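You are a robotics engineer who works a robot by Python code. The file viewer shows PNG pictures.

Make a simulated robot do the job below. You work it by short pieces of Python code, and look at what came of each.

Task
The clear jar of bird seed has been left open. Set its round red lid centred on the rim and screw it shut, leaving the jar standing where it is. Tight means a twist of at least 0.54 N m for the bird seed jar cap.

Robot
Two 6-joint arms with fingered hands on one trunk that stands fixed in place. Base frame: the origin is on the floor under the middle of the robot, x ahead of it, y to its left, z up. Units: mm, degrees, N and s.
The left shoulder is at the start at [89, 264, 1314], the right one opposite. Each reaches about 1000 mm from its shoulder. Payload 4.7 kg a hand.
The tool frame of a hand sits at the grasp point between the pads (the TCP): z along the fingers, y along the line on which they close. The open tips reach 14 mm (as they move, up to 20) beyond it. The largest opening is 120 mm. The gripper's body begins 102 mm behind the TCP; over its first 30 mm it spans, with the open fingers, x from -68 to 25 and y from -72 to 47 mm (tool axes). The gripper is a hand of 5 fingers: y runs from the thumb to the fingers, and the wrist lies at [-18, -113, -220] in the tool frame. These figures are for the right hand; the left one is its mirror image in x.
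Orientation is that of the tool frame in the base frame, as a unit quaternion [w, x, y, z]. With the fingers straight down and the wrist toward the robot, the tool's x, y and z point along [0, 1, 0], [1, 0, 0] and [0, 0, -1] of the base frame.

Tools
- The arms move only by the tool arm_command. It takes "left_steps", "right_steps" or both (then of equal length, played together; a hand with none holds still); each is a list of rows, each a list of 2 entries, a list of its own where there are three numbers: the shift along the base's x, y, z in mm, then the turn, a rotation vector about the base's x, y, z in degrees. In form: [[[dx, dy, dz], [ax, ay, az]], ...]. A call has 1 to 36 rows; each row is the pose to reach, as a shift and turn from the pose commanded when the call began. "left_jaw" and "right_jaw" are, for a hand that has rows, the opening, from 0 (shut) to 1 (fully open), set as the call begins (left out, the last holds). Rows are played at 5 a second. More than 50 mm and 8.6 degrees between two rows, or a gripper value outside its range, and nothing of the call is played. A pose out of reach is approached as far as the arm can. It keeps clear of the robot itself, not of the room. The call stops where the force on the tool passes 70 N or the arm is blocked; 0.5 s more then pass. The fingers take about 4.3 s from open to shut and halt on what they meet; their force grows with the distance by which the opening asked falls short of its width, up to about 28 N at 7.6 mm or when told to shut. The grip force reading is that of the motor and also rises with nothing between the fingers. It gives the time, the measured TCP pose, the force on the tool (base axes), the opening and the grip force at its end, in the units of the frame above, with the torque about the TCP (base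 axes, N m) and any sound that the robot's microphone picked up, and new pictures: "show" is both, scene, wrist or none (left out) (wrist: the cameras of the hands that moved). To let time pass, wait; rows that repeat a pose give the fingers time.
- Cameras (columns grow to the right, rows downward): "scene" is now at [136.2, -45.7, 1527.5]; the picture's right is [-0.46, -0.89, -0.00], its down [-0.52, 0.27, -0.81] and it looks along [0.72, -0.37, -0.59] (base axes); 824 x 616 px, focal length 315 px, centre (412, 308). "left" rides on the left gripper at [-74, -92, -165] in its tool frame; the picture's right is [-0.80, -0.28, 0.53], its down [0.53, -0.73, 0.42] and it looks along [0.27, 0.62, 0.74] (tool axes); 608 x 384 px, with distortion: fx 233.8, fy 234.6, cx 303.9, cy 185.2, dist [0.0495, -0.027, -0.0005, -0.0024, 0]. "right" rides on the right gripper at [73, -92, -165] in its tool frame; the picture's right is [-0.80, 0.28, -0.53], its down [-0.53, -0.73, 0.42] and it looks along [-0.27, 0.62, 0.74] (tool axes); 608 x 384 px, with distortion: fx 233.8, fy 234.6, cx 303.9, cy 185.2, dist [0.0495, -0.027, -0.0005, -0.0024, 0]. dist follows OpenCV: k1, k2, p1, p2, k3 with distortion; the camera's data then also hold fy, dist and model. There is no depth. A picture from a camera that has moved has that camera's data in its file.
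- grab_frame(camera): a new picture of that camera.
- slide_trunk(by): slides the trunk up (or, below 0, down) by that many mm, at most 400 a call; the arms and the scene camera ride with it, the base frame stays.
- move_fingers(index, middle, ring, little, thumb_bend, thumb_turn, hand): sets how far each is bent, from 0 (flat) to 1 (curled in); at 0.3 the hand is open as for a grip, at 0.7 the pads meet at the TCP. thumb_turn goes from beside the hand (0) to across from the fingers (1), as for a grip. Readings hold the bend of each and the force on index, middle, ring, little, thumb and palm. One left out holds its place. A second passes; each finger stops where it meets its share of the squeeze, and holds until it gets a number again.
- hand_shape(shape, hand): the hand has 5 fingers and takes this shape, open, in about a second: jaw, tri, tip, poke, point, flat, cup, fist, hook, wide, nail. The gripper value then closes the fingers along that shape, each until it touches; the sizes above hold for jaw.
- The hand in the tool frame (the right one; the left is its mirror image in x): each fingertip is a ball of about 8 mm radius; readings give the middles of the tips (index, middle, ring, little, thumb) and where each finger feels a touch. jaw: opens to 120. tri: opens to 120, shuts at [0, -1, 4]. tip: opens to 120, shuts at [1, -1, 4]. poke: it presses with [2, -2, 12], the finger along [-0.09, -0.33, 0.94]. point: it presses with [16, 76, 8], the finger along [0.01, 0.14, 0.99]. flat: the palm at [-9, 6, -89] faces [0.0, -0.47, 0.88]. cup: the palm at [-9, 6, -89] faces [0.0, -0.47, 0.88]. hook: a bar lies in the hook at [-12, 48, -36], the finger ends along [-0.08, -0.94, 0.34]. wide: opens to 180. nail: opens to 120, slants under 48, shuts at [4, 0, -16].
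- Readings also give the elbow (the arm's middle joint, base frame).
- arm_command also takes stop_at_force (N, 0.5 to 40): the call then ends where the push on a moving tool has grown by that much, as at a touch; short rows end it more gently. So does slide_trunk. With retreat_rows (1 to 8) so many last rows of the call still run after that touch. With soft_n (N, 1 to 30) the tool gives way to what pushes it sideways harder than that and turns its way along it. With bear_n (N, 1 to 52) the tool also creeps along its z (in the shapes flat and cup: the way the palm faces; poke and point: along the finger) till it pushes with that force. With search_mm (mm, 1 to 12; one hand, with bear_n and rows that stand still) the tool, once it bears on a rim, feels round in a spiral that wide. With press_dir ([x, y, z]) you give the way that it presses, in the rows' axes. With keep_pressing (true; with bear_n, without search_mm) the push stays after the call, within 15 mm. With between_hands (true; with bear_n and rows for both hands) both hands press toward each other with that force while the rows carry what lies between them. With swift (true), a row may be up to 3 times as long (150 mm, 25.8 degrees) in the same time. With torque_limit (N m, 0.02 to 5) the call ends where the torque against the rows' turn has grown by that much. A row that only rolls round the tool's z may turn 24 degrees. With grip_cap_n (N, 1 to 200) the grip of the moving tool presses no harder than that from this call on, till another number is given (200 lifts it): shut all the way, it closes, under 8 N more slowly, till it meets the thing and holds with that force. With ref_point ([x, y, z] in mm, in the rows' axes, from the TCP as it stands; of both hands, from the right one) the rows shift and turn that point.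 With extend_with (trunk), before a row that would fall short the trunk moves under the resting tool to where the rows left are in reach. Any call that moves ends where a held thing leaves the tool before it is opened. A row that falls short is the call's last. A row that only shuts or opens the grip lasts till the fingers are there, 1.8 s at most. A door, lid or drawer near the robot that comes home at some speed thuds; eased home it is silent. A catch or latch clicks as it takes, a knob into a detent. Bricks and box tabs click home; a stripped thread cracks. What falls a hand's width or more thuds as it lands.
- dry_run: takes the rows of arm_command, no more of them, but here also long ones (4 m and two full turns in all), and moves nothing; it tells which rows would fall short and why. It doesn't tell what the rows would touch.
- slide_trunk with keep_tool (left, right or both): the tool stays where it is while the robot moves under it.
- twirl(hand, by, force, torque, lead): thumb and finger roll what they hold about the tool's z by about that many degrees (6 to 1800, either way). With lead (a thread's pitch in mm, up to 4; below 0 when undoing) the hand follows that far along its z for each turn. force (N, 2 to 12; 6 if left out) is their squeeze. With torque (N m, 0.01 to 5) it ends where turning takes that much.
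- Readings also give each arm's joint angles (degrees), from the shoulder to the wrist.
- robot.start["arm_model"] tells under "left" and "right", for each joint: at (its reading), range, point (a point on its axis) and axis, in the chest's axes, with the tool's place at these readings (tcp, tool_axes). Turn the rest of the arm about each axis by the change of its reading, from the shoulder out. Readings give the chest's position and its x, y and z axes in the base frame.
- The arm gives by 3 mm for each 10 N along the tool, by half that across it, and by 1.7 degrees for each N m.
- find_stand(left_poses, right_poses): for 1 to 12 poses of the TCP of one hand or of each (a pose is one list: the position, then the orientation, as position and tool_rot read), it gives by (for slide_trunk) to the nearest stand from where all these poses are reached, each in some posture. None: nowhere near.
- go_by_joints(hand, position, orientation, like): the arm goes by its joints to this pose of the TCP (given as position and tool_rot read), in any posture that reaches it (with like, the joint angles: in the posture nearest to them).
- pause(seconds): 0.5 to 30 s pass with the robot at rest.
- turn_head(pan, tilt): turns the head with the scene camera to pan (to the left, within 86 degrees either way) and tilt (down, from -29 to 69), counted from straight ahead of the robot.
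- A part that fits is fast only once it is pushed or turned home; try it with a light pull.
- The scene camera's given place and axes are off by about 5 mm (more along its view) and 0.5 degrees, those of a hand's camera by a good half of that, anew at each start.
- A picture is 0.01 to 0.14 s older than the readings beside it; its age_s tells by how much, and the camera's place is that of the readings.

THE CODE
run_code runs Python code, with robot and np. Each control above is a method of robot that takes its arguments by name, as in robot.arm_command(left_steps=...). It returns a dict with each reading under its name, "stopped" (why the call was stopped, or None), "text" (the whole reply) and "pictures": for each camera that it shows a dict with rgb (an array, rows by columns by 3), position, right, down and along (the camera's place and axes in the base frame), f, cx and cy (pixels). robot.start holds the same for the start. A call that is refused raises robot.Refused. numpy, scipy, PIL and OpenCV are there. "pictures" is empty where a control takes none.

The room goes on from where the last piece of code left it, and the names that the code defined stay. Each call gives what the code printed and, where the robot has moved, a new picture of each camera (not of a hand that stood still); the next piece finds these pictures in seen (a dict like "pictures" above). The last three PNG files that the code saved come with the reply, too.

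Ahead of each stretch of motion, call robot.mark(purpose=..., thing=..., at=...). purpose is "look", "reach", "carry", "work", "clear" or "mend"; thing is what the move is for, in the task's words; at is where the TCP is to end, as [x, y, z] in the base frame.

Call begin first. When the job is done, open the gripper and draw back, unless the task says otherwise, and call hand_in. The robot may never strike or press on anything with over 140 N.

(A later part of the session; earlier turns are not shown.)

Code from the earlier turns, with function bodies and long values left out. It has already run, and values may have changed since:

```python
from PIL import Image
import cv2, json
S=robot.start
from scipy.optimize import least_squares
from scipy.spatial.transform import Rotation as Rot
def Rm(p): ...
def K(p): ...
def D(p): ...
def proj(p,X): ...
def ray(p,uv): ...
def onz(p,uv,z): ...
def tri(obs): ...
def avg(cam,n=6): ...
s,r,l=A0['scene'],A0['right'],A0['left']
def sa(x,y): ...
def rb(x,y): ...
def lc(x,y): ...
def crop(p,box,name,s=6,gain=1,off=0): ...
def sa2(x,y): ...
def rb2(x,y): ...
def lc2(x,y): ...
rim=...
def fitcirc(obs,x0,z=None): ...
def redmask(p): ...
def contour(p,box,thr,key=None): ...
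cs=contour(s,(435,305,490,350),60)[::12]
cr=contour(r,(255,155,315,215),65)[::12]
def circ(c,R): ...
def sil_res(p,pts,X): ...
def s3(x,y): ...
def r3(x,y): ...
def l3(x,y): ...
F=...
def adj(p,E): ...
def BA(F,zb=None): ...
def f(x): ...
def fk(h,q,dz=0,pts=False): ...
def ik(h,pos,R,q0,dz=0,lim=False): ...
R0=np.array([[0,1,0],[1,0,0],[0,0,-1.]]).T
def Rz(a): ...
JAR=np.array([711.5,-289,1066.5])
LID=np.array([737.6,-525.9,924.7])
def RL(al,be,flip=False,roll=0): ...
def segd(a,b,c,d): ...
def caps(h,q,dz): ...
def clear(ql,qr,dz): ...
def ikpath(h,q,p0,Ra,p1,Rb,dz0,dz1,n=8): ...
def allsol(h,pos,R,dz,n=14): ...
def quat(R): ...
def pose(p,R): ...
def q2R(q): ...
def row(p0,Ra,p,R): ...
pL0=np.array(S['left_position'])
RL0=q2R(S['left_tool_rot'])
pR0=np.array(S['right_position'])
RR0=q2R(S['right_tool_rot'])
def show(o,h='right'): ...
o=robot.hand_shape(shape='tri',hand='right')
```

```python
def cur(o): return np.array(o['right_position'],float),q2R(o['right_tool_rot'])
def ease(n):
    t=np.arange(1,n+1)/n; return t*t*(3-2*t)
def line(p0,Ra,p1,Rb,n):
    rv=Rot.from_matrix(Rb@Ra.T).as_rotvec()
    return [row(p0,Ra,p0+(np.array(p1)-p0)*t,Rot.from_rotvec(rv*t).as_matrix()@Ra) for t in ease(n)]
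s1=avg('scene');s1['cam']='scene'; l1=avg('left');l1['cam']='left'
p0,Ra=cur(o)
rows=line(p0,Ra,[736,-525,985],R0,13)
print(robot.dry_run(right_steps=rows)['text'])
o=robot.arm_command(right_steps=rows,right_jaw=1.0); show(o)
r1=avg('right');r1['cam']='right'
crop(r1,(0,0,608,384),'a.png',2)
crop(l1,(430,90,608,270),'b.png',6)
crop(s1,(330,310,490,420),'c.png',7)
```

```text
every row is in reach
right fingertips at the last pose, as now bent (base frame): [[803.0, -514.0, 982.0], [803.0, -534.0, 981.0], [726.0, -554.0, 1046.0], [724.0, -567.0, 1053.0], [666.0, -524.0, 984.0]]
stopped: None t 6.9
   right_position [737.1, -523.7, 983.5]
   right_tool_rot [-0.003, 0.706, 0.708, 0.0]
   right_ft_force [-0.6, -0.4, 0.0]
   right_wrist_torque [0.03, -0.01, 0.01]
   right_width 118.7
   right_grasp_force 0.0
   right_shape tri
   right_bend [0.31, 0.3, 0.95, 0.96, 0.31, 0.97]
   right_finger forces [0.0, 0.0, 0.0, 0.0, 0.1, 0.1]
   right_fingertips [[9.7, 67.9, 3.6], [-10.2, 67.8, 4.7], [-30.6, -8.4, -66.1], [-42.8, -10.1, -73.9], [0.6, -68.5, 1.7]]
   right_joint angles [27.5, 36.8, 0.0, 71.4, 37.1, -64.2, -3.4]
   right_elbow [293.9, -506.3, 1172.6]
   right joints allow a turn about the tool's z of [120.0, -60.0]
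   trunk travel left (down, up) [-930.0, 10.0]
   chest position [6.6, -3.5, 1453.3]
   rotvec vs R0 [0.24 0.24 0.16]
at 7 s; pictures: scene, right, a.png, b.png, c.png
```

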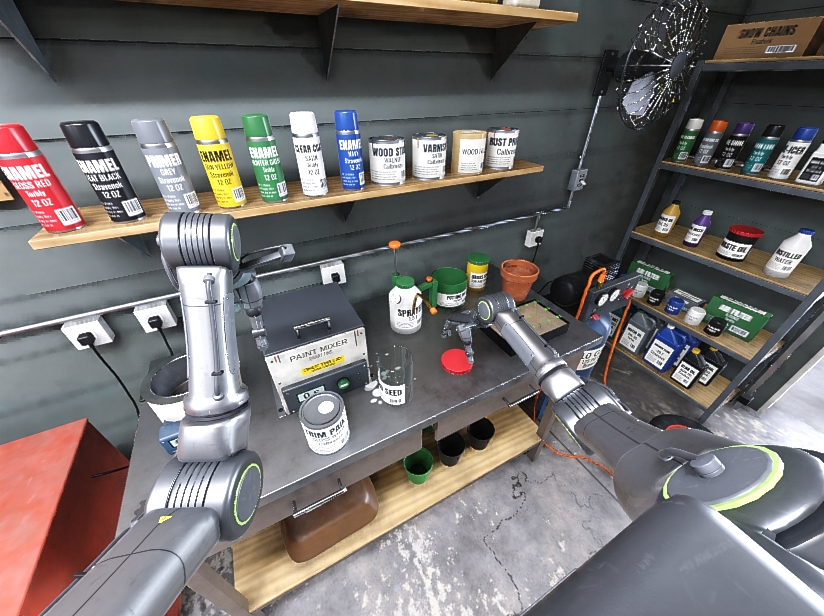

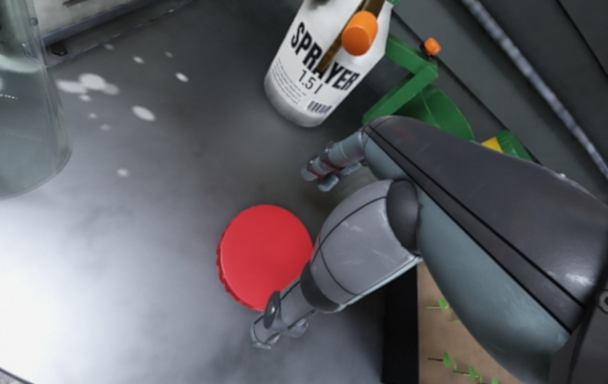

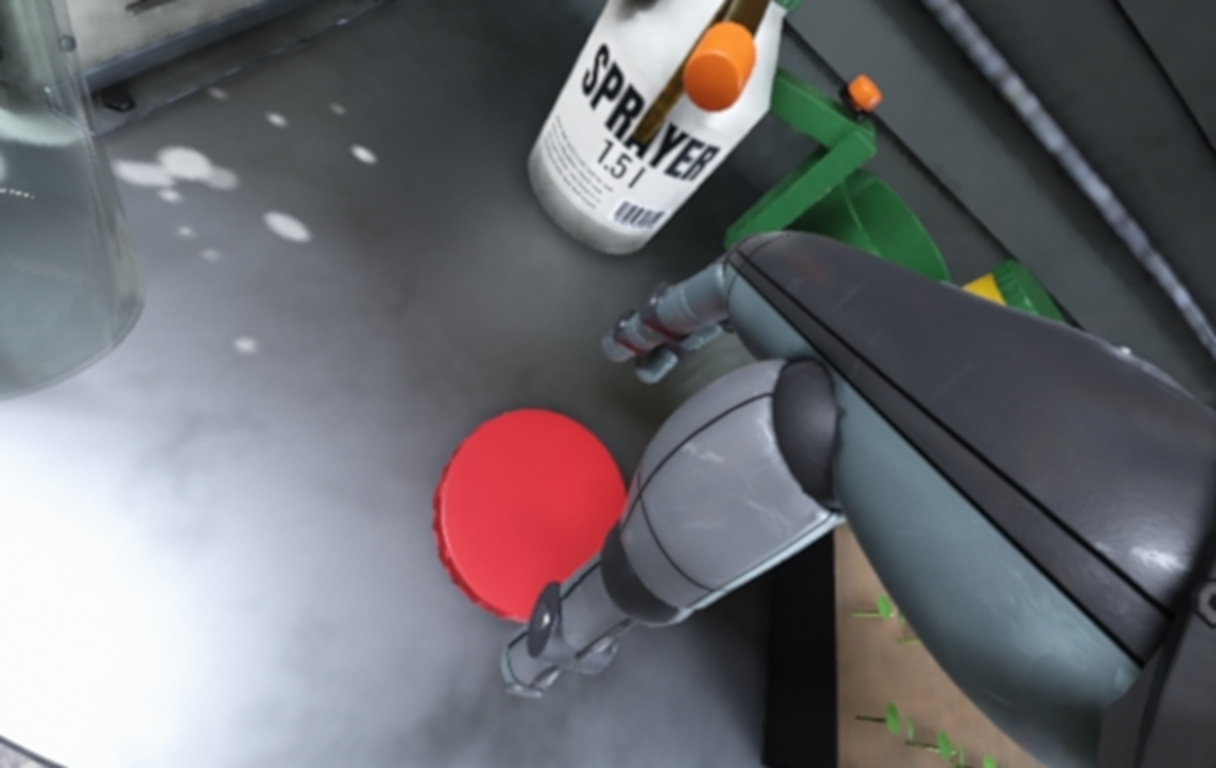

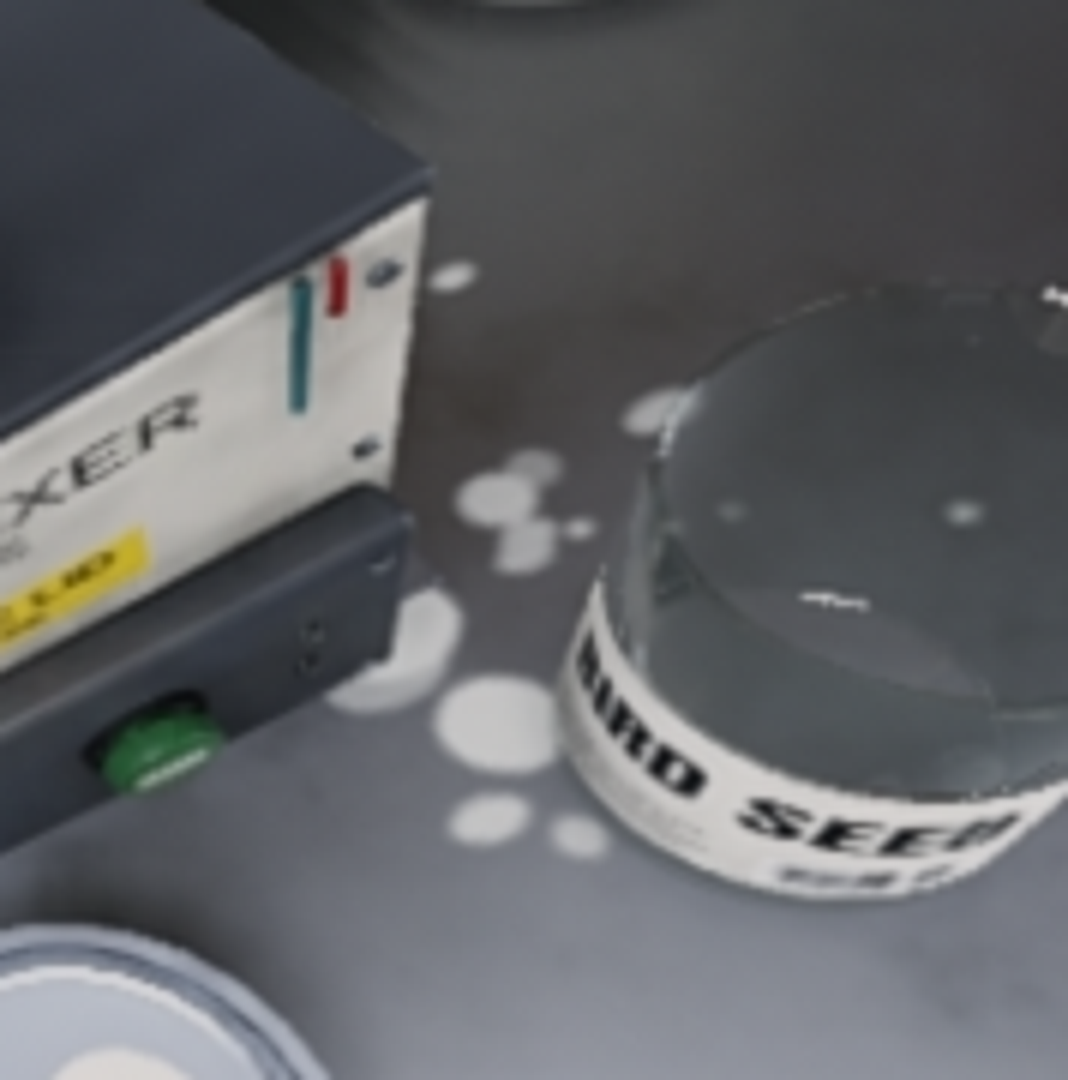

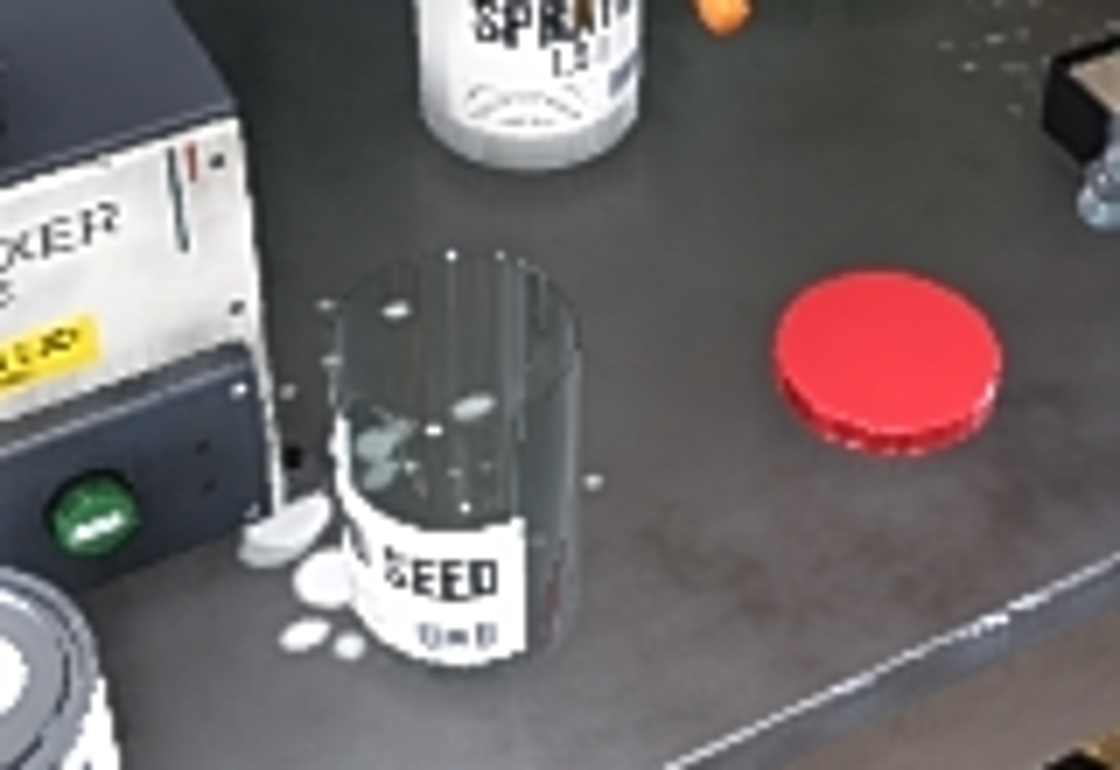

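```python
def r4(x,y): return np.array([x/2-.5,y/2-.5])
def l4(x,y): return np.array([430+x/6-.5,90+y/6-.5])
def s4(x,y): return np.array([330+x/7-.5,310+y/7-.5])
def blob(p,uv,rad):
    g=np.asarray(p['rgb'],float).mean(2); uv=np.array(uv,float)
    for i in range(3):
        x0,y0=np.round(uv).astype(int); w=g[y0-rad:y0+rad+1,x0-rad:x0+rad+1]
        bg=np.median(np.r_[w[0],w[-1],w[:,0],w[:,-1]]); m=np.clip((w-bg)/(w.max()-bg)-.3,0,.4)
        yy,xx=np.mgrid[-rad:rad+1,-rad:rad+1]; uv=np.array([x0+(m*xx).sum()/m.sum(),y0+(m*yy).sum()/m.sum()])
    return uv
add={'sp1':[(r1,blob(r1,r4(287,226),15)),(s1,s4(473,406))],'sp2':[(r1,blob(r1,r4(363,154),9)),(l1,l4(453,277)),(s1,s4(397,309))],
'sp3':[(r1,blob(r1,r4(246,345),9)),(l1,l4(963,513)),(s1,s4(593,481))],'sp4':[(l1,l4(489,819)),(s1,s4(305,635))],'sp5':[(l1,l4(579,836)),(s1,s4(349,645))],
'sp6':[(r1,r4(171,196)),(l1,l4(579,528))],'sp7':[(r1,r4(184,163)),(l1,l4(497,499))],
'screw':[(l1,l4(367,447)),(s1,s4(237,307))],'screwtop':[(l1,l4(384,274)),(s1,s4(218,161))],'pscrew':[(s1,s4(239,388))],'mix':[(l1,l4(172,769)),(s1,s4(98,526))],
'y1':[(l1,l4(151,566)),(s1,s4(98,359))],'y2':[(l1,l4(141,526)),(s1,s4(90,312))],'bolt':[(s1,s4(293,457)),(r1,r4(118,99))],'lab1':[(s1,s4(526,515))],'lab2':[(s1,s4(525,650))],'lab3':[(l1,l4(600,568))]}
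for k,v in add.items(): F[k][1].extend(v)
F.pop('lid',None);F.pop('corner',None)
F['bodycorner']=(0,[(l,l3(897,58)),(l1,l4(428,196)),(s,s3(655,299)),(s1,s4(240,117))])
E,XS,SD=BA(F)
for n in XS: print(n,XS[n].round(1),SD[n].round(1))
cr1=contour(r1,(205,195,325,320),65)[::15]
cr1=cr1[(cr1-[310,240])@np.array([68,50.])<-150]
cs1=contour(s1,(432,340,482,382),60)[::12]
def f(x):
    X=np.r_[circ(x[:3],x[3]),circ([x[0],x[1],x[2]-x[4]],x[3])]
    return np.array(sil_res(adj(s,E),cs,X)+sil_res(adj(r,E),cr,X)+sil_res(adj(r1,E),cr1,X)+sil_res(adj(s1,E),cs1,X))
oo=least_squares(f,[737,-524,917,52,14],diff_step=1e-3);print('lid',oo.x,np.std(oo.fun))
rim.append((l1,[l4(*a) for a in [(1050,293),(950,282),(830,298),(770,328),(700,385),(664,450),(672,535),(720,595),(800,655),(900,695),(1000,712)]]))
print(fitcirc([(adj(p,E),u) for p,u in rim],[700,-280,1070,50]))
```

```text
rms 0.6202788924224316 bench 901.2652344780786 2.0581635555803817
[[-1.28 -4.7  -6.18  0.12 -0.12 -0.23]
 [ 0.2   1.05  1.63  0.15 -0.13  0.13]
 [ 0.17  0.9   1.64  0.29  0.19 -0.19]]
sp1 [ 813.  -340.9  901.3] [1.9 1.6 2.1]
sp2 [ 890.  -335.   901.3] [2.  1.6 2.1]
sp3 [ 745.1 -369.5  901.3] [1.8 1.6 2.1]
sp4 [ 727.6 -219.7  901.3] [1.8 1.5 2.1]
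sp5 [ 713.1 -234.2  901.3] [1.8 1.5 2.1]
sp6 [ 792.9 -298.7  901.1] [1.8 1.6 2.1]
sp7 [ 812.9 -289.1  901.4] [1.8 1.6 2.1]
screw [ 794.2 -226.4 1035.7] [1.9 1.6 2. ]
screwtop [ 794.7 -226.7 1115.6] [2.  1.7 2.1]
pscrew [ 774.3 -216.6 1009.5] [1.9 1.6 2.1]
pscrew2 [ 774.9 -217.   932.7] [2.2 1.8 3.1]
pscrew3 [ 775.5   -0.  1007.9] [2.4 1.7 2.9]
pscrew4 [775.7   0.5 932.5] [2.4 1.7 3.1]
mix [ 761.  -148.2  975.7] [1.9 1.6 2.2]
y1 [ 794.9 -168.2 1033. ] [1.9 1.6 2.1]
y2 [ 794.8 -168.2 1059.6] [2.1 1.6 2.4]
y3 [ 795.5  -48.9 1058.5] [2.7 1.6 3.1]
y4 [ 795.9  -47.8 1031.8] [2.6 1.6 3.1]
can [ 674.6  -79.5 1021.4] [1.9 1.5 2.5]
disp [775.6 -93.9 960.5] [1.9 1.6 2.3]
disp2 [775. -94. 990.] [1.9 1.6 2.2]
lab1 [ 660.5 -293.7 1005.6] [2.  1.6 2.4]
lab2 [ 664.  -293.4  919.5] [2.1 1.6 2.6]
lab3 [ 749.6 -254.3 1002.5] [1.8 1.6 2.1]
bolt [ 821.2 -250.8  905.5] [1.9 1.7 2.1]
gauge [ 963.  -407.8 1071. ] [4.1 1.8 2.7]
bodycorner [ 799.8 -238.6 1127.8] [2.  1.7 2.1]
lid [ 740.50047067 -529.56267447  916.17628905   53.73819235   14.39268995] 0.3287429198652502
(array([ 713.1, -289.4, 1062. ,   48.9]), array([ 0.5, -0.6, -0.8, -1.7, -1.5, -0.1,  0.5,  1.7,  0.2, -0.9, -1.2, -0.1, -0.4, -0.3,  0.6,  0.2,  0.2, -1.6,  0.4,  1. , -0.3, -0.5,  0.7,  0.8,  1.1,
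        0.9,  0.7,  0.2,  0.3, -0.1,  0.2, -0.5,  0.4,  1.3, -0.1, -0.9, -0.9, -0.7, -1.2, -0.3,  0.6,  1.1]))
at 7 s; pictures: none, as the robot has not moved
```

```python
LID=np.array([740.5,-529.6,916.2]); JAR=np.array([713.1,-289.4,1062.])
robot.mark(purpose='reach',thing='round red lid',at=[740.5,-529.6,915])
p0,Ra=cur(o)
rows=line(p0,Ra,[LID[0],LID[1],921],R0,7)+[row(p0,Ra,[LID[0],LID[1],z],R0) for z in np.arange(920,908.5,-1)]
o=robot.arm_command(right_steps=rows,stop_at_force=3); show(o)
r2=avg('right',3);r2['cam']='right'
crop(r2,(190,130,400,384),'a.png',4)
```

```text
stopped: stopped in row 19 (right hand): the force on the tool changed by as much as was asked; the commanded pose now lies on the row's line, as far along as the tool got t 12.7
   right_position [740.0, -530.6, 912.6]
   right_tool_rot [0.004, 0.707, 0.708, 0.002]
   right_ft_force [-0.6, 0.3, 0.8]
   right_wrist_torque [-0.02, -0.03, 0.01]
   right_width 118.7
   right_grasp_force 0.1
   right_shape tri
   right_bend [0.31, 0.3, 0.95, 0.96, 0.31, 0.97]
   right_finger forces [0.0, 0.2, 0.0, 0.0, 0.1, 0.1]
   right_fingertips [[9.7, 67.9, 3.6], [-10.0, 69.3, 5.5], [-30.6, -8.4, -66.1], [-42.8, -10.1, -73.9], [0.6, -68.5, 1.7]]
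   right_joint angles [27.2, 33.5, 0.0, 60.6, 37.3, -53.8, -9.9]
   right_elbow [297.1, -483.9, 1156.6]
   right joints allow a turn about the tool's z of [100.0, -40.0]
   trunk travel left (down, up) [-930.0, 10.0]
   chest position [6.7, -3.5, 1453.3]
   stopped in row 19 (right hand) the force on the tool changed by as much as was asked; the commanded pose now lies on the row's line, as far along as the tool got
   rotvec vs R0 [-0.16 -0.49  0.08]
at 13 s; pictures: scene, right, a.png
```

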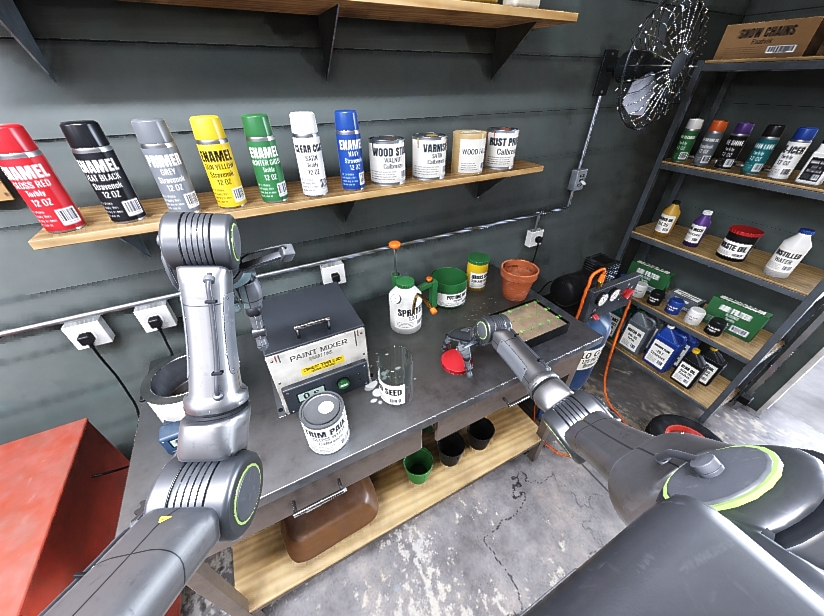

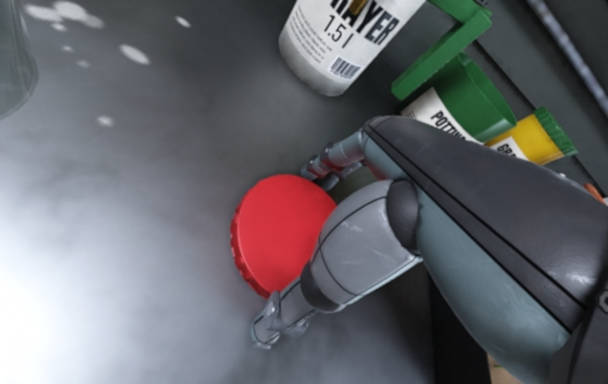

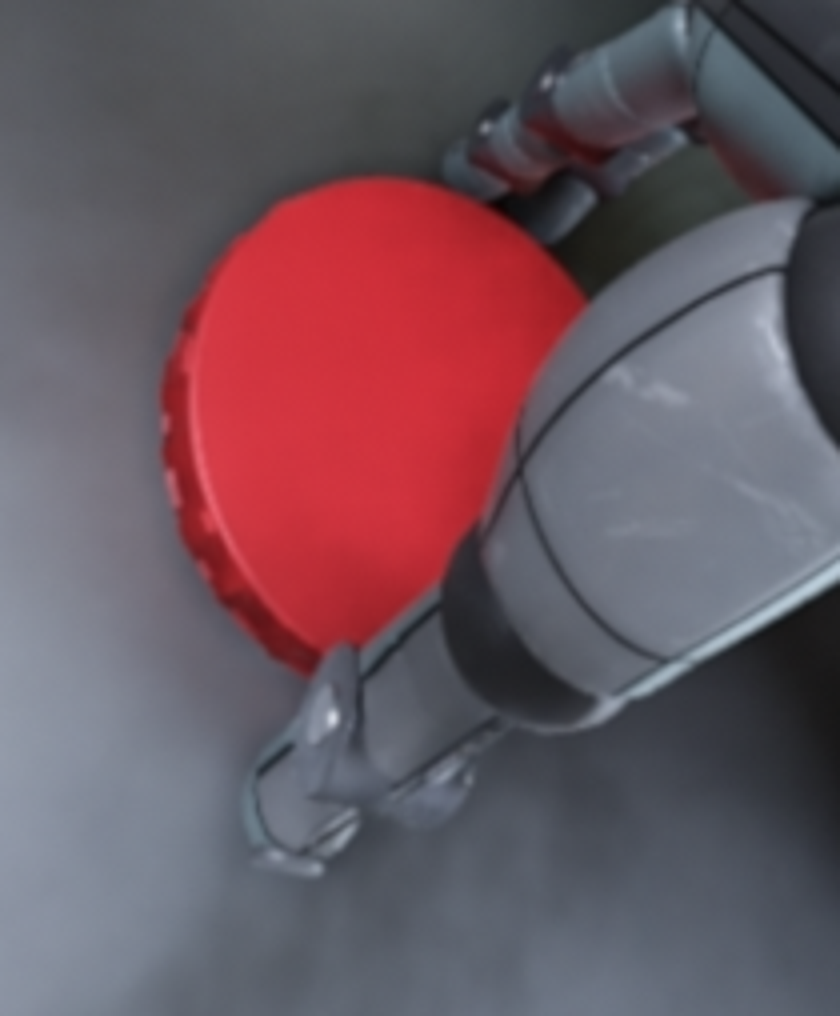

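```python
F['sp1'][1].append((r2,blob(r2,(134,54),20)));F['sp2'][1].append((r2,blob(r2,(183,21),11)));F['sp3'][1].append((r2,blob(r2,(105,120),11)))
E,XS,SD=BA(F,zb=900)
def lidpts(p):
    c=contour(p,(215,155,350,315),60)[::15]
    hand=np.array([(345,198),(330,208),(314,238),(305,262),(295,275),(280,285),(268,285),(262,310),(400,330)],np.float32)
    return np.array([a for a in c if cv2.pointPolygonTest(hand,(float(a[0]),float(a[1])),True)<-2])
cr2=lidpts(r2)
def f(x):
    X=np.r_[circ(x[:3],x[3]),circ([x[0],x[1],x[2]-x[4]],x[3])]
    return np.array(sil_res(adj(s,E),cs,X)+sil_res(adj(r,E),cr,X)+sil_res(adj(r1,E),cr1,X)+sil_res(adj(s1,E),cs1,X)+sil_res(adj(r2,E),cr2,X))
oo=least_squares(f,[737,-524,917,52,14],diff_step=1e-3,loss='soft_l1');print('lid',oo.x,np.std(oo.fun))
print(fitcirc([(adj(p,E),u) for p,u in rim],[700,-280,1070,50])[0])
def f(x):
    X=np.r_[circ([x[0],x[1],914.5],x[2]),circ([x[0],x[1],900],x[2])]
    return np.array(sil_res(adj(r2,E),cr2,X))
oo=least_squares(f,[737,-524,52],diff_step=1e-3,loss='soft_l1');print('lid r2',oo.x,np.std(oo.fun))
```

```text
rms 0.7478208681044359 bench 899.8488975489506 0.6649922704361692
[[-2.52 -4.18 -6.72  0.16 -0.15 -0.29]
 [ 2.    1.41  1.55  0.21  0.19  0.07]
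 [-0.45  1.63  2.64  0.29  0.18 -0.22]]
lid [ 741.14060968 -530.4261285   911.92356587   54.39794203   14.02968578] 0.5251007914253419
[ 713.3 -288.5 1060.8   49. ]
lid r2 [ 739.36978099 -528.95087368   53.2933202 ] 0.36781228248780257
at 13 s; pictures: none, as the robot has not moved
```

```python
rows=[[[0,0.5,2.0],[0,0.3,0]]]*5
o=robot.arm_command(right_steps=rows,right_jaw=0.0); show(o)
r3=avg('right',3);r3['cam']='right'
crop(r3,(190,130,400,384),'a.png',4)
```

```text
stopped: None t 15.0
   right_position [739.2, -527.9, 917.5]
   right_tool_rot [0.005, 0.707, 0.707, -0.001]
   right_ft_force [-0.6, 0.4, -0.1]
   right_mean force [-0.2, 0.1, -0.12]
   right_wrist_torque [0.03, 0.0, -0.02]
   right_width 99.6
   right_grasp_force 28.5
   right_shape tri
   right_bend [0.37, 0.36, 1.0, 1.0, 0.39, 0.98]
   right_finger forces [15.3, 13.3, 0.0, 0.0, 28.8, 0.0]
   right_fingertips [[10.8, 59.2, 4.5], [-9.8, 59.3, 3.9], [-30.4, -6.6, -77.7], [-44.3, -7.6, -83.2], [-0.5, -58.2, 4.6]]
   right_touch [[11.1, 53.5, 2.7], [-9.1, 54.2, 4.1], None, None, [-0.1, -51.8, 0.6]]
   right_joint angles [27.2, 33.5, 0.0, 61.6, 36.4, -54.8, -9.1]
   right_elbow [296.1, -485.2, 1157.0]
   right joints allow a turn about the tool's z of [100.0, -40.0]
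   trunk travel left (down, up) [-930.0, 10.0]
   chest position [6.6, -3.5, 1453.3]
   rotvec vs R0 [-0.49 -0.32  0.  ]
at 15 s; pictures: scene, right, a.png
```

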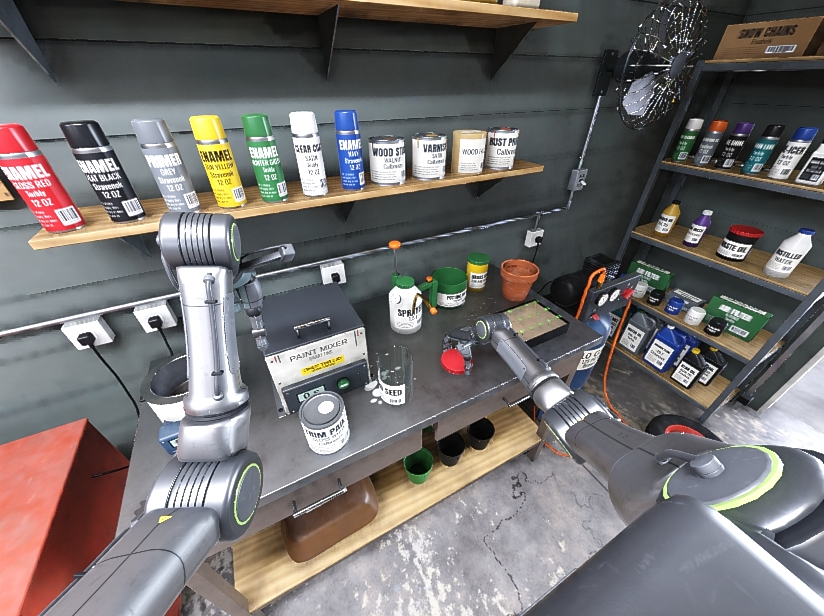

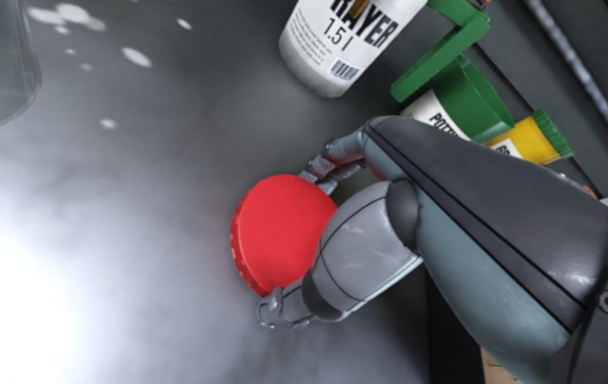

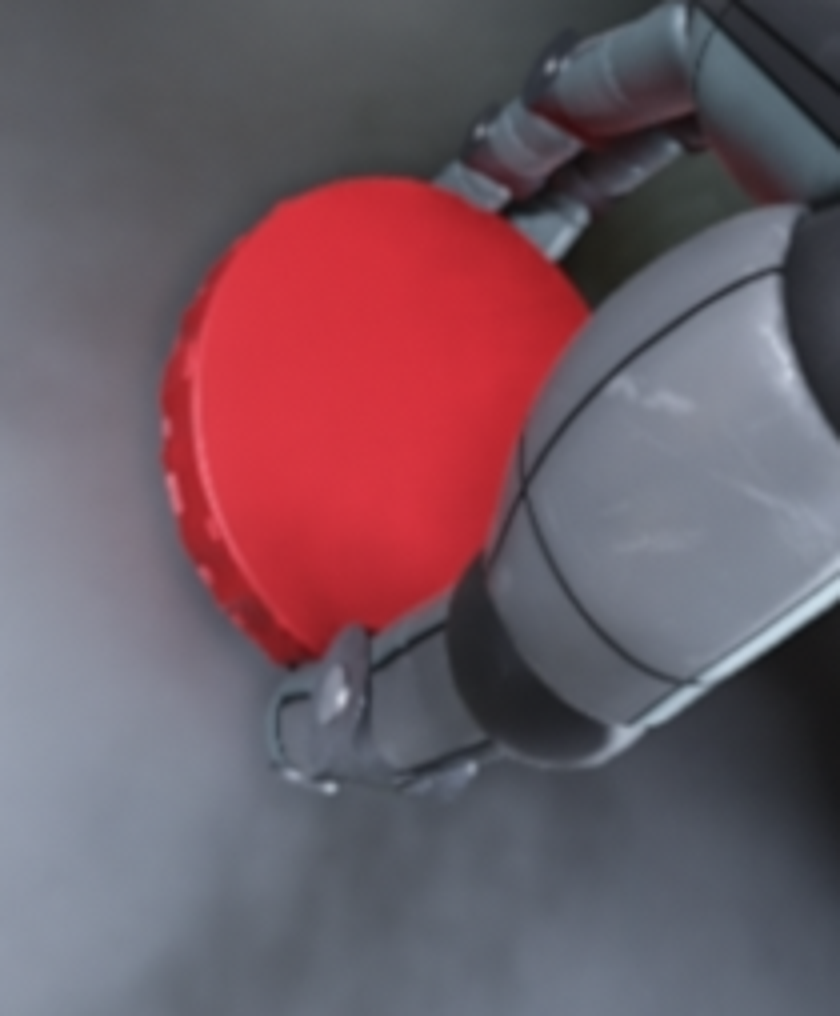

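```python
def toolcam(p,o):
    a=adj(p,E); pos,R=cur(o); q=dict(a); q['position']=R.T@(a['position']-pos)
    for k in('right','down','along'): q[k]=R.T@a[k]
    return q
o_grip=o
TC=toolcam(r3,o); print(TC['position'])
def lidX(x,R=53.3,h=14.3):
    T=Rot.from_rotvec(np.radians([x[3],x[4],0])).as_matrix()
    return np.r_[circ([0,0,0],R),circ([0,0,h],R)]@T.T+x[:3]
def lidpts(p):
    c=contour(p,(215,155,350,315),60)[::10]
    hand=np.array([(345,198),(330,208),(314,238),(305,262),(295,275),(280,282),(268,284),(258,296),(262,310),(400,330)],np.float32)
    return np.array([a for a in c if cv2.pointPolygonTest(hand,(float(a[0]),float(a[1])),True)<-2])
def fitlid(p,R=53.3):
    c=lidpts(p)
    oo=least_squares(lambda x:np.array(sil_res(TC,c,lidX(x-100,R))),np.array([0,0,0,0,0.])+100,diff_step=1e-3,loss='soft_l1',f_scale=.5)
    return (oo.x-100).round(2),oo.fun.std().round(2)
def overlay(p,cam,Xs,box,name,s=5,gain=1,off=0):
    im=np.array(crop(p,box,name,s,gain,off))
    for X,col in Xs:
        for u,v in proj(cam,X): cv2.circle(im,(int((u+.5-box[0])*s),int((v+.5-box[1])*s)),1,col,-1)
    Image.fromarray(im).save(name)
for R_ in (53.3,53.8):
    print(fitlid(r2,R_),fitlid(r3,R_))
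overlay(r2,TC,[(lidX(fitlid(r2)[0]),(0,255,0))],(215,160,350,320),'a.png',7)
overlay(r3,TC,[(lidX(fitlid(r3)[0]),(0,255,0))],(215,160,350,320),'b.png',7)
```

```text
[  69.03056234  -92.37046116 -164.65627104]
(array([-0.1 , -0.74, -4.19,  1.96, -0.69]), np.float64(0.35)) (array([-0.1 , -1.92, -5.13,  2.35,  1.27]), np.float64(0.37))
(array([-0.74,  0.08, -2.67,  1.9 , -0.68]), np.float64(0.35)) (array([-0.74, -1.07, -3.53,  2.23,  1.28]), np.float64(0.37))
at 15 s; pictures: a.png, b.png
```

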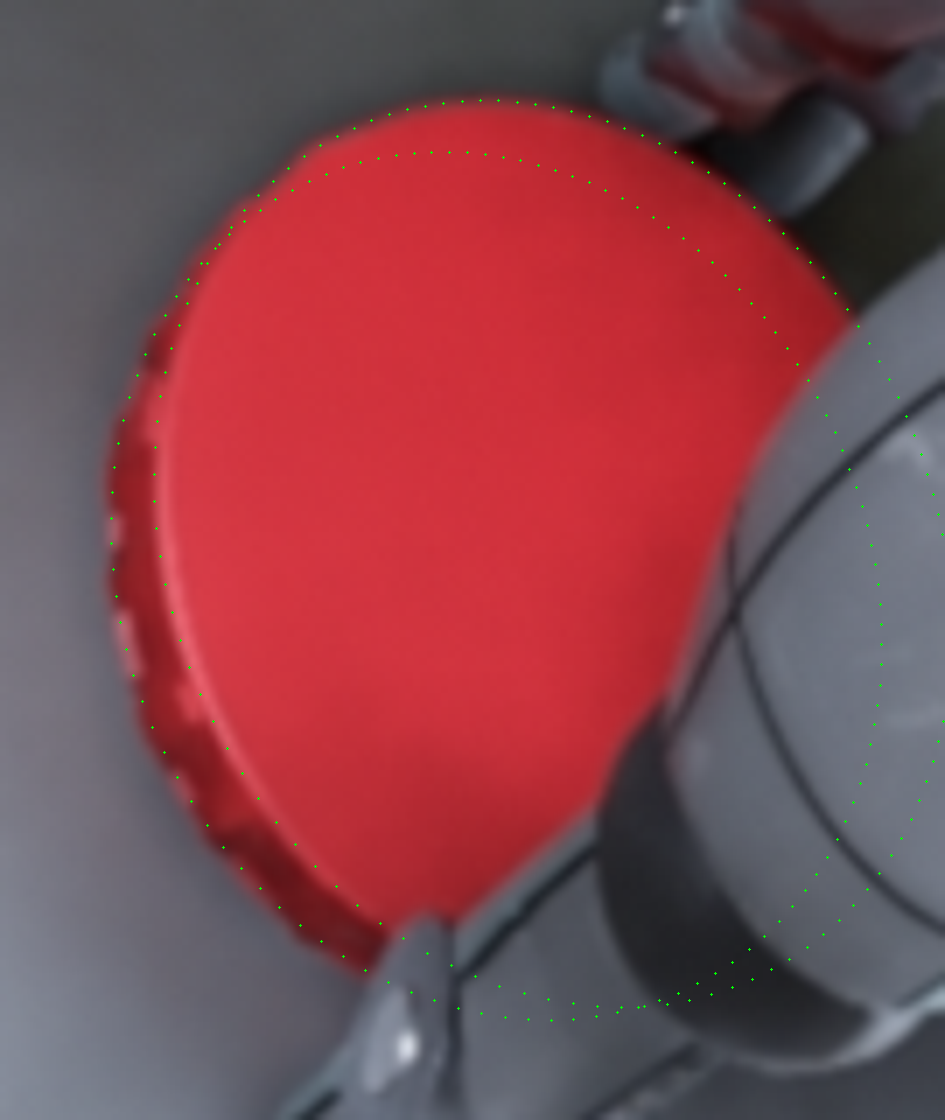

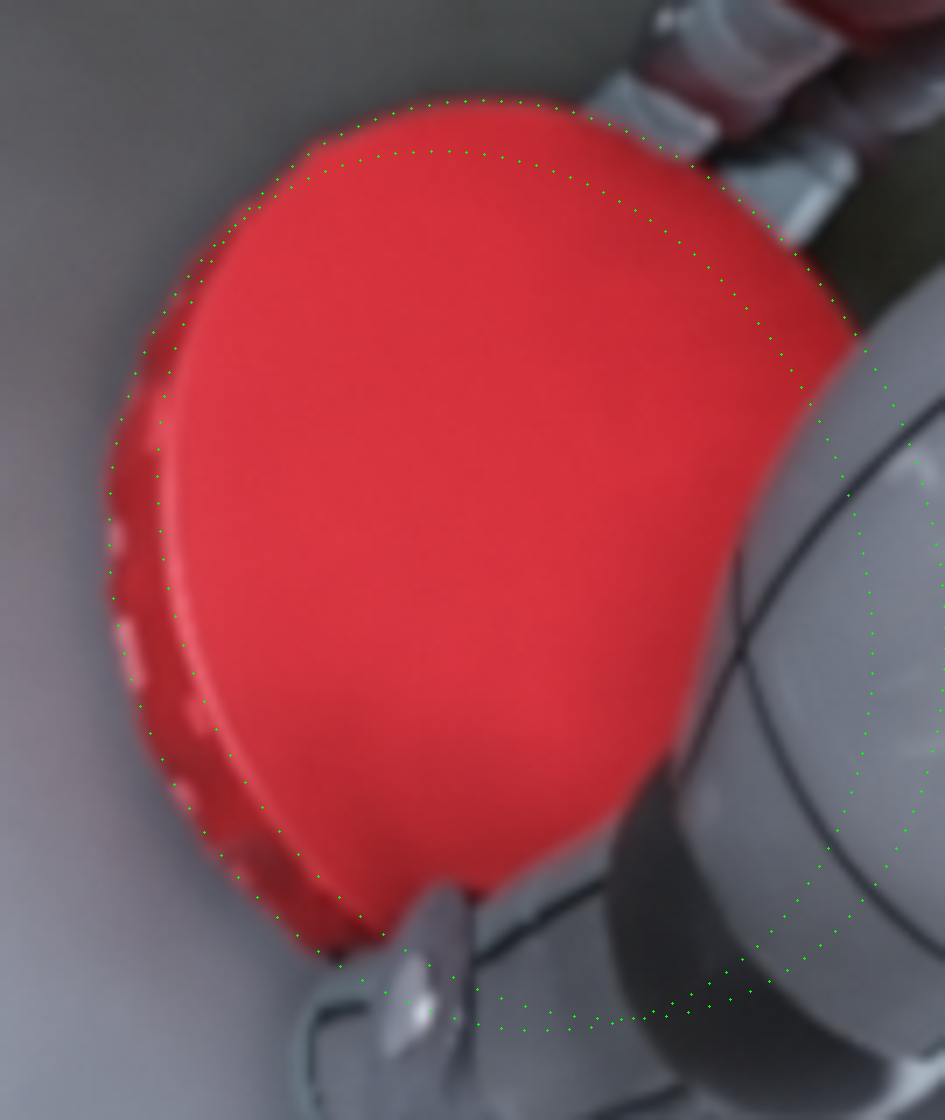

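```python
print('nozzle',tri([(adj(s,E),(435,269)),(adj(r,E),(320,94)),(adj(r1,E),(360,33))]))
from scipy.interpolate import CubicSpline
JAR=np.array([713.2,-288.9,1061.])
p0,Ra=cur(o)
PSI0=95
Rtilt=Rot.from_rotvec(np.radians([0,-1.5,0])).as_matrix()
Rb=Rz(PSI0)@R0@Rtilt
B=np.array([p0,p0+[-5,0,215],[JAR[0]+3,JAR[1]-130,1130],[JAR[0],JAR[1],1094]])
def bez(t): return (1-t)**3*B[0]+3*(1-t)**2*t*B[1]+3*(1-t)*t*t*B[2]+t**3*B[3]
rv=Rot.from_matrix(Rb@Ra.T).as_rotvec()
ts=ease(22)
rows=[row(p0,Ra,bez(t),Rot.from_rotvec(rv*t**1.3).as_matrix()@Ra) for t in ts]
print(np.array([np.r_[bez(t),95*t**1.3] for t in ts]).round())
print(robot.dry_run(right_steps=rows)['text'])
```

```text
nozzle (array([ 806.9, -469. , 1098.4]), [array([ 0.4, -1.2]), array([-0.5, -0.1]), array([-4. ,  3.2])])
[[ 739. -528.  921.    0.]
 [ 739. -528.  932.    1.]
 [ 738. -527.  949.    2.]
 [ 738. -525.  969.    4.]
 [ 737. -522.  991.    7.]
 [ 735. -518. 1015.   10.]
 [ 734. -510. 1037.   15.]
 [ 732. -501. 1057.   20.]
 [ 730. -489. 1075.   26.]
 [ 728. -474. 1089.   32.]
 [ 725. -457. 1100.   39.]
 [ 723. -439. 1107.   46.]
 [ 721. -419. 1111.   53.]
 [ 719. -398. 1112.   60.]
 [ 718. -377. 1112.   67.]
 [ 716. -357. 1109.   73.]
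 [ 715. -339. 1106.   79.]
 [ 714. -322. 1103.   84.]
 [ 714. -309. 1099.   89.]
 [ 713. -298. 1096.   92.]
 [ 713. -291. 1095.   94.]
 [ 713. -289. 1094.   95.]]
every row is in reach
right fingertips at the last pose, as now bent (base frame): [[696.0, -232.0, 1088.0], [717.0, -231.0, 1089.0], [741.0, -293.0, 1170.0], [755.0, -293.0, 1178.0], [717.0, -348.0, 1089.0]]
at 15 s; pictures: scene
```

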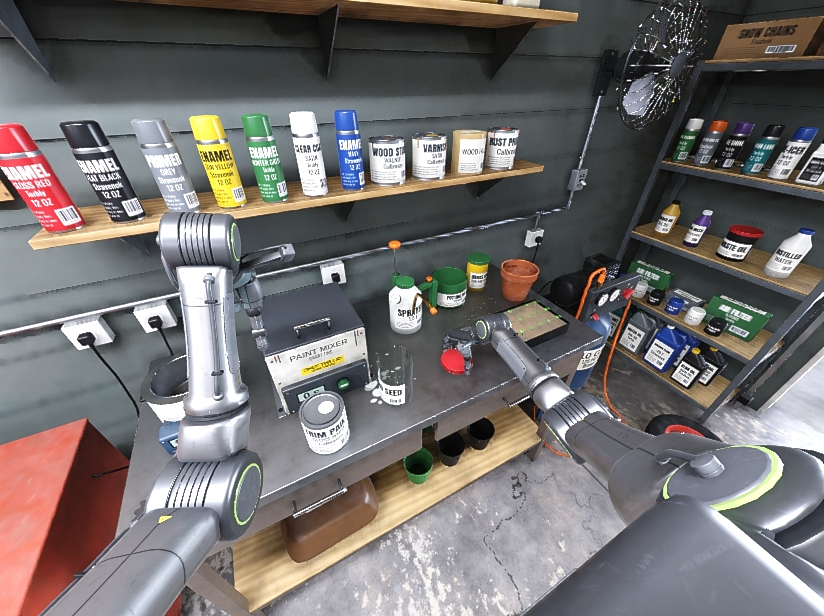

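```python
print('nozzle',tri([(adj(s,E),(435,269)),(adj(r,E),(320,94)),(adj(s1,E),s4(722,12))]))
print('pump',tri([(adj(s,E),(392.5,202)),(adj(r,E),(382,0)),(adj(s1,E),(394.5,244.5))]))
NOZ=np.array([807,-469,1098.])
HP=[(c,0) for c in circ([0,0,11],54)[::6]]+[(c,0) for c in circ([0,0,-3],54)[::6]]
for x in (10,-10):
    for a in [(59,4),(70,-22),(70,-38),(66,-55),(52,-72),(38,-88)]: HP.append(([x,a[0],a[1]],12))
for a in [(0,-58,4),(0,-65,-25),(0,-62,-60),(0,-55,-100)]: HP.append((a,15))
for a in [(-50,30,-85),(-50,20,-55),(-45,-30,-120),(5,-30,-120),(73,-92,-165)]: HP.append((a,22))
HX=np.array([np.array(h[0],float) for h in HP]);HR=np.array([h[1] for h in HP])
def clr(p,R):
    X=p+HX@R.T
    noz=(np.linalg.norm(X-NOZ,axis=1)-HR-20).min()
    jar=(np.hypot(np.maximum(np.linalg.norm(X[:,:2]-JAR[:2],axis=1)-51,0),np.maximum(X[:,2]-JAR[2],0))-HR).min()
    mix=(np.linalg.norm(np.c_[np.maximum(794-X[:,0],0),np.maximum(-240-X[:,1],0),np.maximum(X[:,2]-1138,0)],axis=1)-HR).min()
    return np.round([noz,jar,mix])
B=np.array([p0,[700,-545,1125],[605,-430,1135],[JAR[0],JAR[1],1094]])
W=[(bez(t),Rot.from_rotvec(rv*t).as_matrix()@Ra) for t in ts]
for p,R in W: print(p.round(),clr(p,R))
rows=[row(p0,Ra,p,R) for p,R in W]
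print(robot.dry_run(right_steps=rows)['text'])
print([(a,clr(JAR+[0,0,5],Rz(a)@R0)[2]) for a in range(95,-75,-20)])
```

```text
nozzle (array([ 810.8, -469.8, 1094. ]), [array([-0.1, -0.4]), array([-1.1,  0.9]), array([ 0.2, -0.4])])
pump (array([1115. , -483.4, 1196.5]), [array([0.6, 0.3]), array([-1.3,  0.2]), array([-0. , -0.9])])
[ 738. -528.  921.] [ 74. 109. 239.]
[ 736. -529.  932.] [ 66. 115. 241.]
[ 733. -529.  948.] [ 54. 127. 242.]
[ 728. -529.  967.] [ 43. 136. 243.]
[ 721. -528.  989.] [ 32. 135. 244.]
[ 714. -525. 1012.] [ 20. 131. 242.]
[ 705. -519. 1035.] [ 17. 126. 232.]
[ 696. -510. 1055.] [ 17. 117. 220.]
[ 687. -499. 1073.] [ 26. 106. 206.]
[ 678. -485. 1088.] [ 43.  89. 191.]
[ 671. -468. 1099.] [ 63.  73. 177.]
[ 666. -449. 1107.] [ 69.  59. 162.]
[ 663. -428. 1111.] [ 76.  47. 146.]
[ 664. -406. 1113.] [ 82.  39. 129.]
[ 667. -384. 1113.] [ 90.  36. 114.]
[ 673. -363. 1110.] [ 98.  33. 100.]
[ 680. -343. 1107.] [104.  30.  89.]
[ 689. -325. 1103.] [112.  26.  68.]
[ 698. -310. 1100.] [111.  23.  49.]
[ 706. -299. 1097.] [111.  20.  35.]
[ 711. -291. 1095.] [112.  16.  25.]
[ 713. -289. 1094.] [112.  15.  22.]
every row is in reach
right fingertips at the last pose, as now bent (base frame): [[696.0, -232.0, 1088.0], [717.0, -231.0, 1089.0], [741.0, -293.0, 1170.0], [755.0, -293.0, 1178.0], [717.0, -348.0, 1089.0]]
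[(95, np.float64(17.0)), (75, np.float64(21.0)), (55, np.float64(20.0)), (35, np.float64(13.0)), (15, np.float64(14.0)), (-5, np.float64(34.0)), (-25, np.float64(41.0)), (-45, np.float64(41.0)), (-65, np.float64(41.0))]
at 15 s; pictures: scene
```

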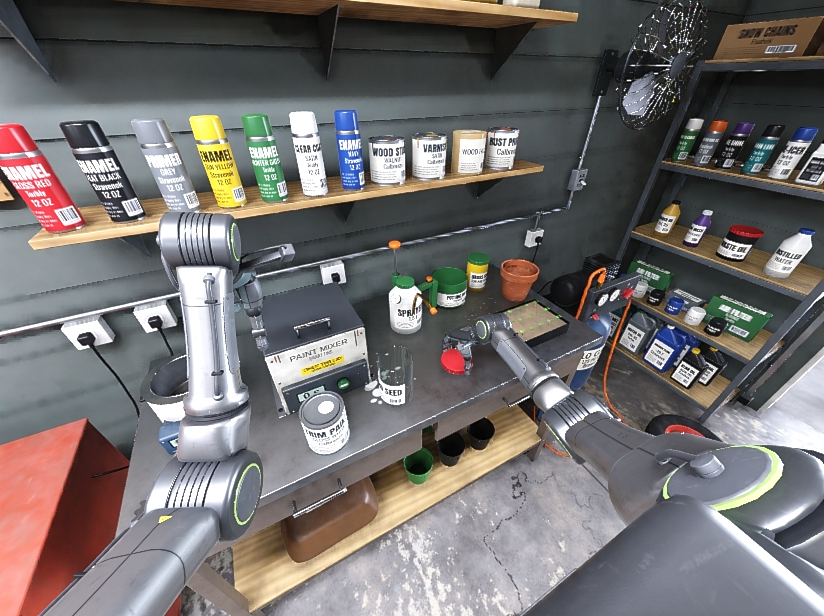

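```python
B=np.array([p0,[655,-545,1120],[625,-430,1135],[JAR[0],JAR[1],1094]])
W=[(bez(t),Rot.from_rotvec(rv*t**1.15).as_matrix()@Ra) for t in ts]
print(np.min([clr(p,R) for p,R in W],axis=0))
rows=[row(p0,Ra,p,R) for p,R in W]
d=robot.dry_run(right_steps=rows)['text'];print(d)
assert d.startswith('every')
robot.mark(purpose='carry',thing='round red lid',at=[713,-289,1068])
o=robot.arm_command(right_steps=rows); show(o)
def grab3(n=4):
    out=[]
    for c in('scene','right','left'):
        p=avg(c,n);p['cam']=c;out.append(p)
    return out
s5,r5,l5=grab3(); o5=o
print(fitlid(r5))
crop(r5,(150,100,420,384),'a.png',4)
crop(l5,(468,60,608,260),'b.png',5)
crop(s5,(340,280,460,420),'c.png',7)
```

```text
[31. 15. 22.]
every row is in reach
right fingertips at the last pose, as now bent (base frame): [[696.0, -232.0, 1088.0], [717.0, -231.0, 1089.0], [741.0, -293.0, 1170.0], [755.0, -293.0, 1178.0], [717.0, -348.0, 1089.0]]
stopped: None t 19.9
   right_position [713.7, -289.9, 1093.2]
   right_tool_rot [0.012, -0.043, 0.999, -0.001]
   right_ft_force [-0.1, 0.7, -0.4]
   right_wrist_torque [-0.01, -0.04, -0.01]
   right_width 98.7
   right_grasp_force 27.6
   right_shape tri
   right_bend [0.37, 0.36, 1.0, 1.0, 0.39, 0.98]
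   right_finger forces [15.5, 12.8, 0.0, 0.0, 28.2, 0.1]
   right_fingertips [[9.8, 58.4, 4.4], [-10.5, 59.1, 4.3], [-29.8, -4.7, -77.6], [-44.3, -6.4, -83.6], [0.7, -58.4, 3.9]]
   right_touch [[10.4, 53.5, 3.1], [-10.6, 52.9, 3.9], None, None, [-0.2, -52.8, 0.9]]
   right_joint angles [46.5, 25.6, 0.0, 65.2, 63.5, -107.2, -78.8]
   right_elbow [414.1, -404.7, 1223.2]
   right joints allow a turn about the tool's z of [160.0, -10.0]
   trunk travel left (down, up) [-930.0, 10.0]
   chest position [7.7, -2.1, 1453.6]
   rotvec vs R0 [-1.18 -1.   94.92]
(array([-0.89, -1.24, -0.91,  1.08,  3.  ]), np.float64(1.47))
at 20 s; pictures: scene, right, a.png, b.png, c.png
```

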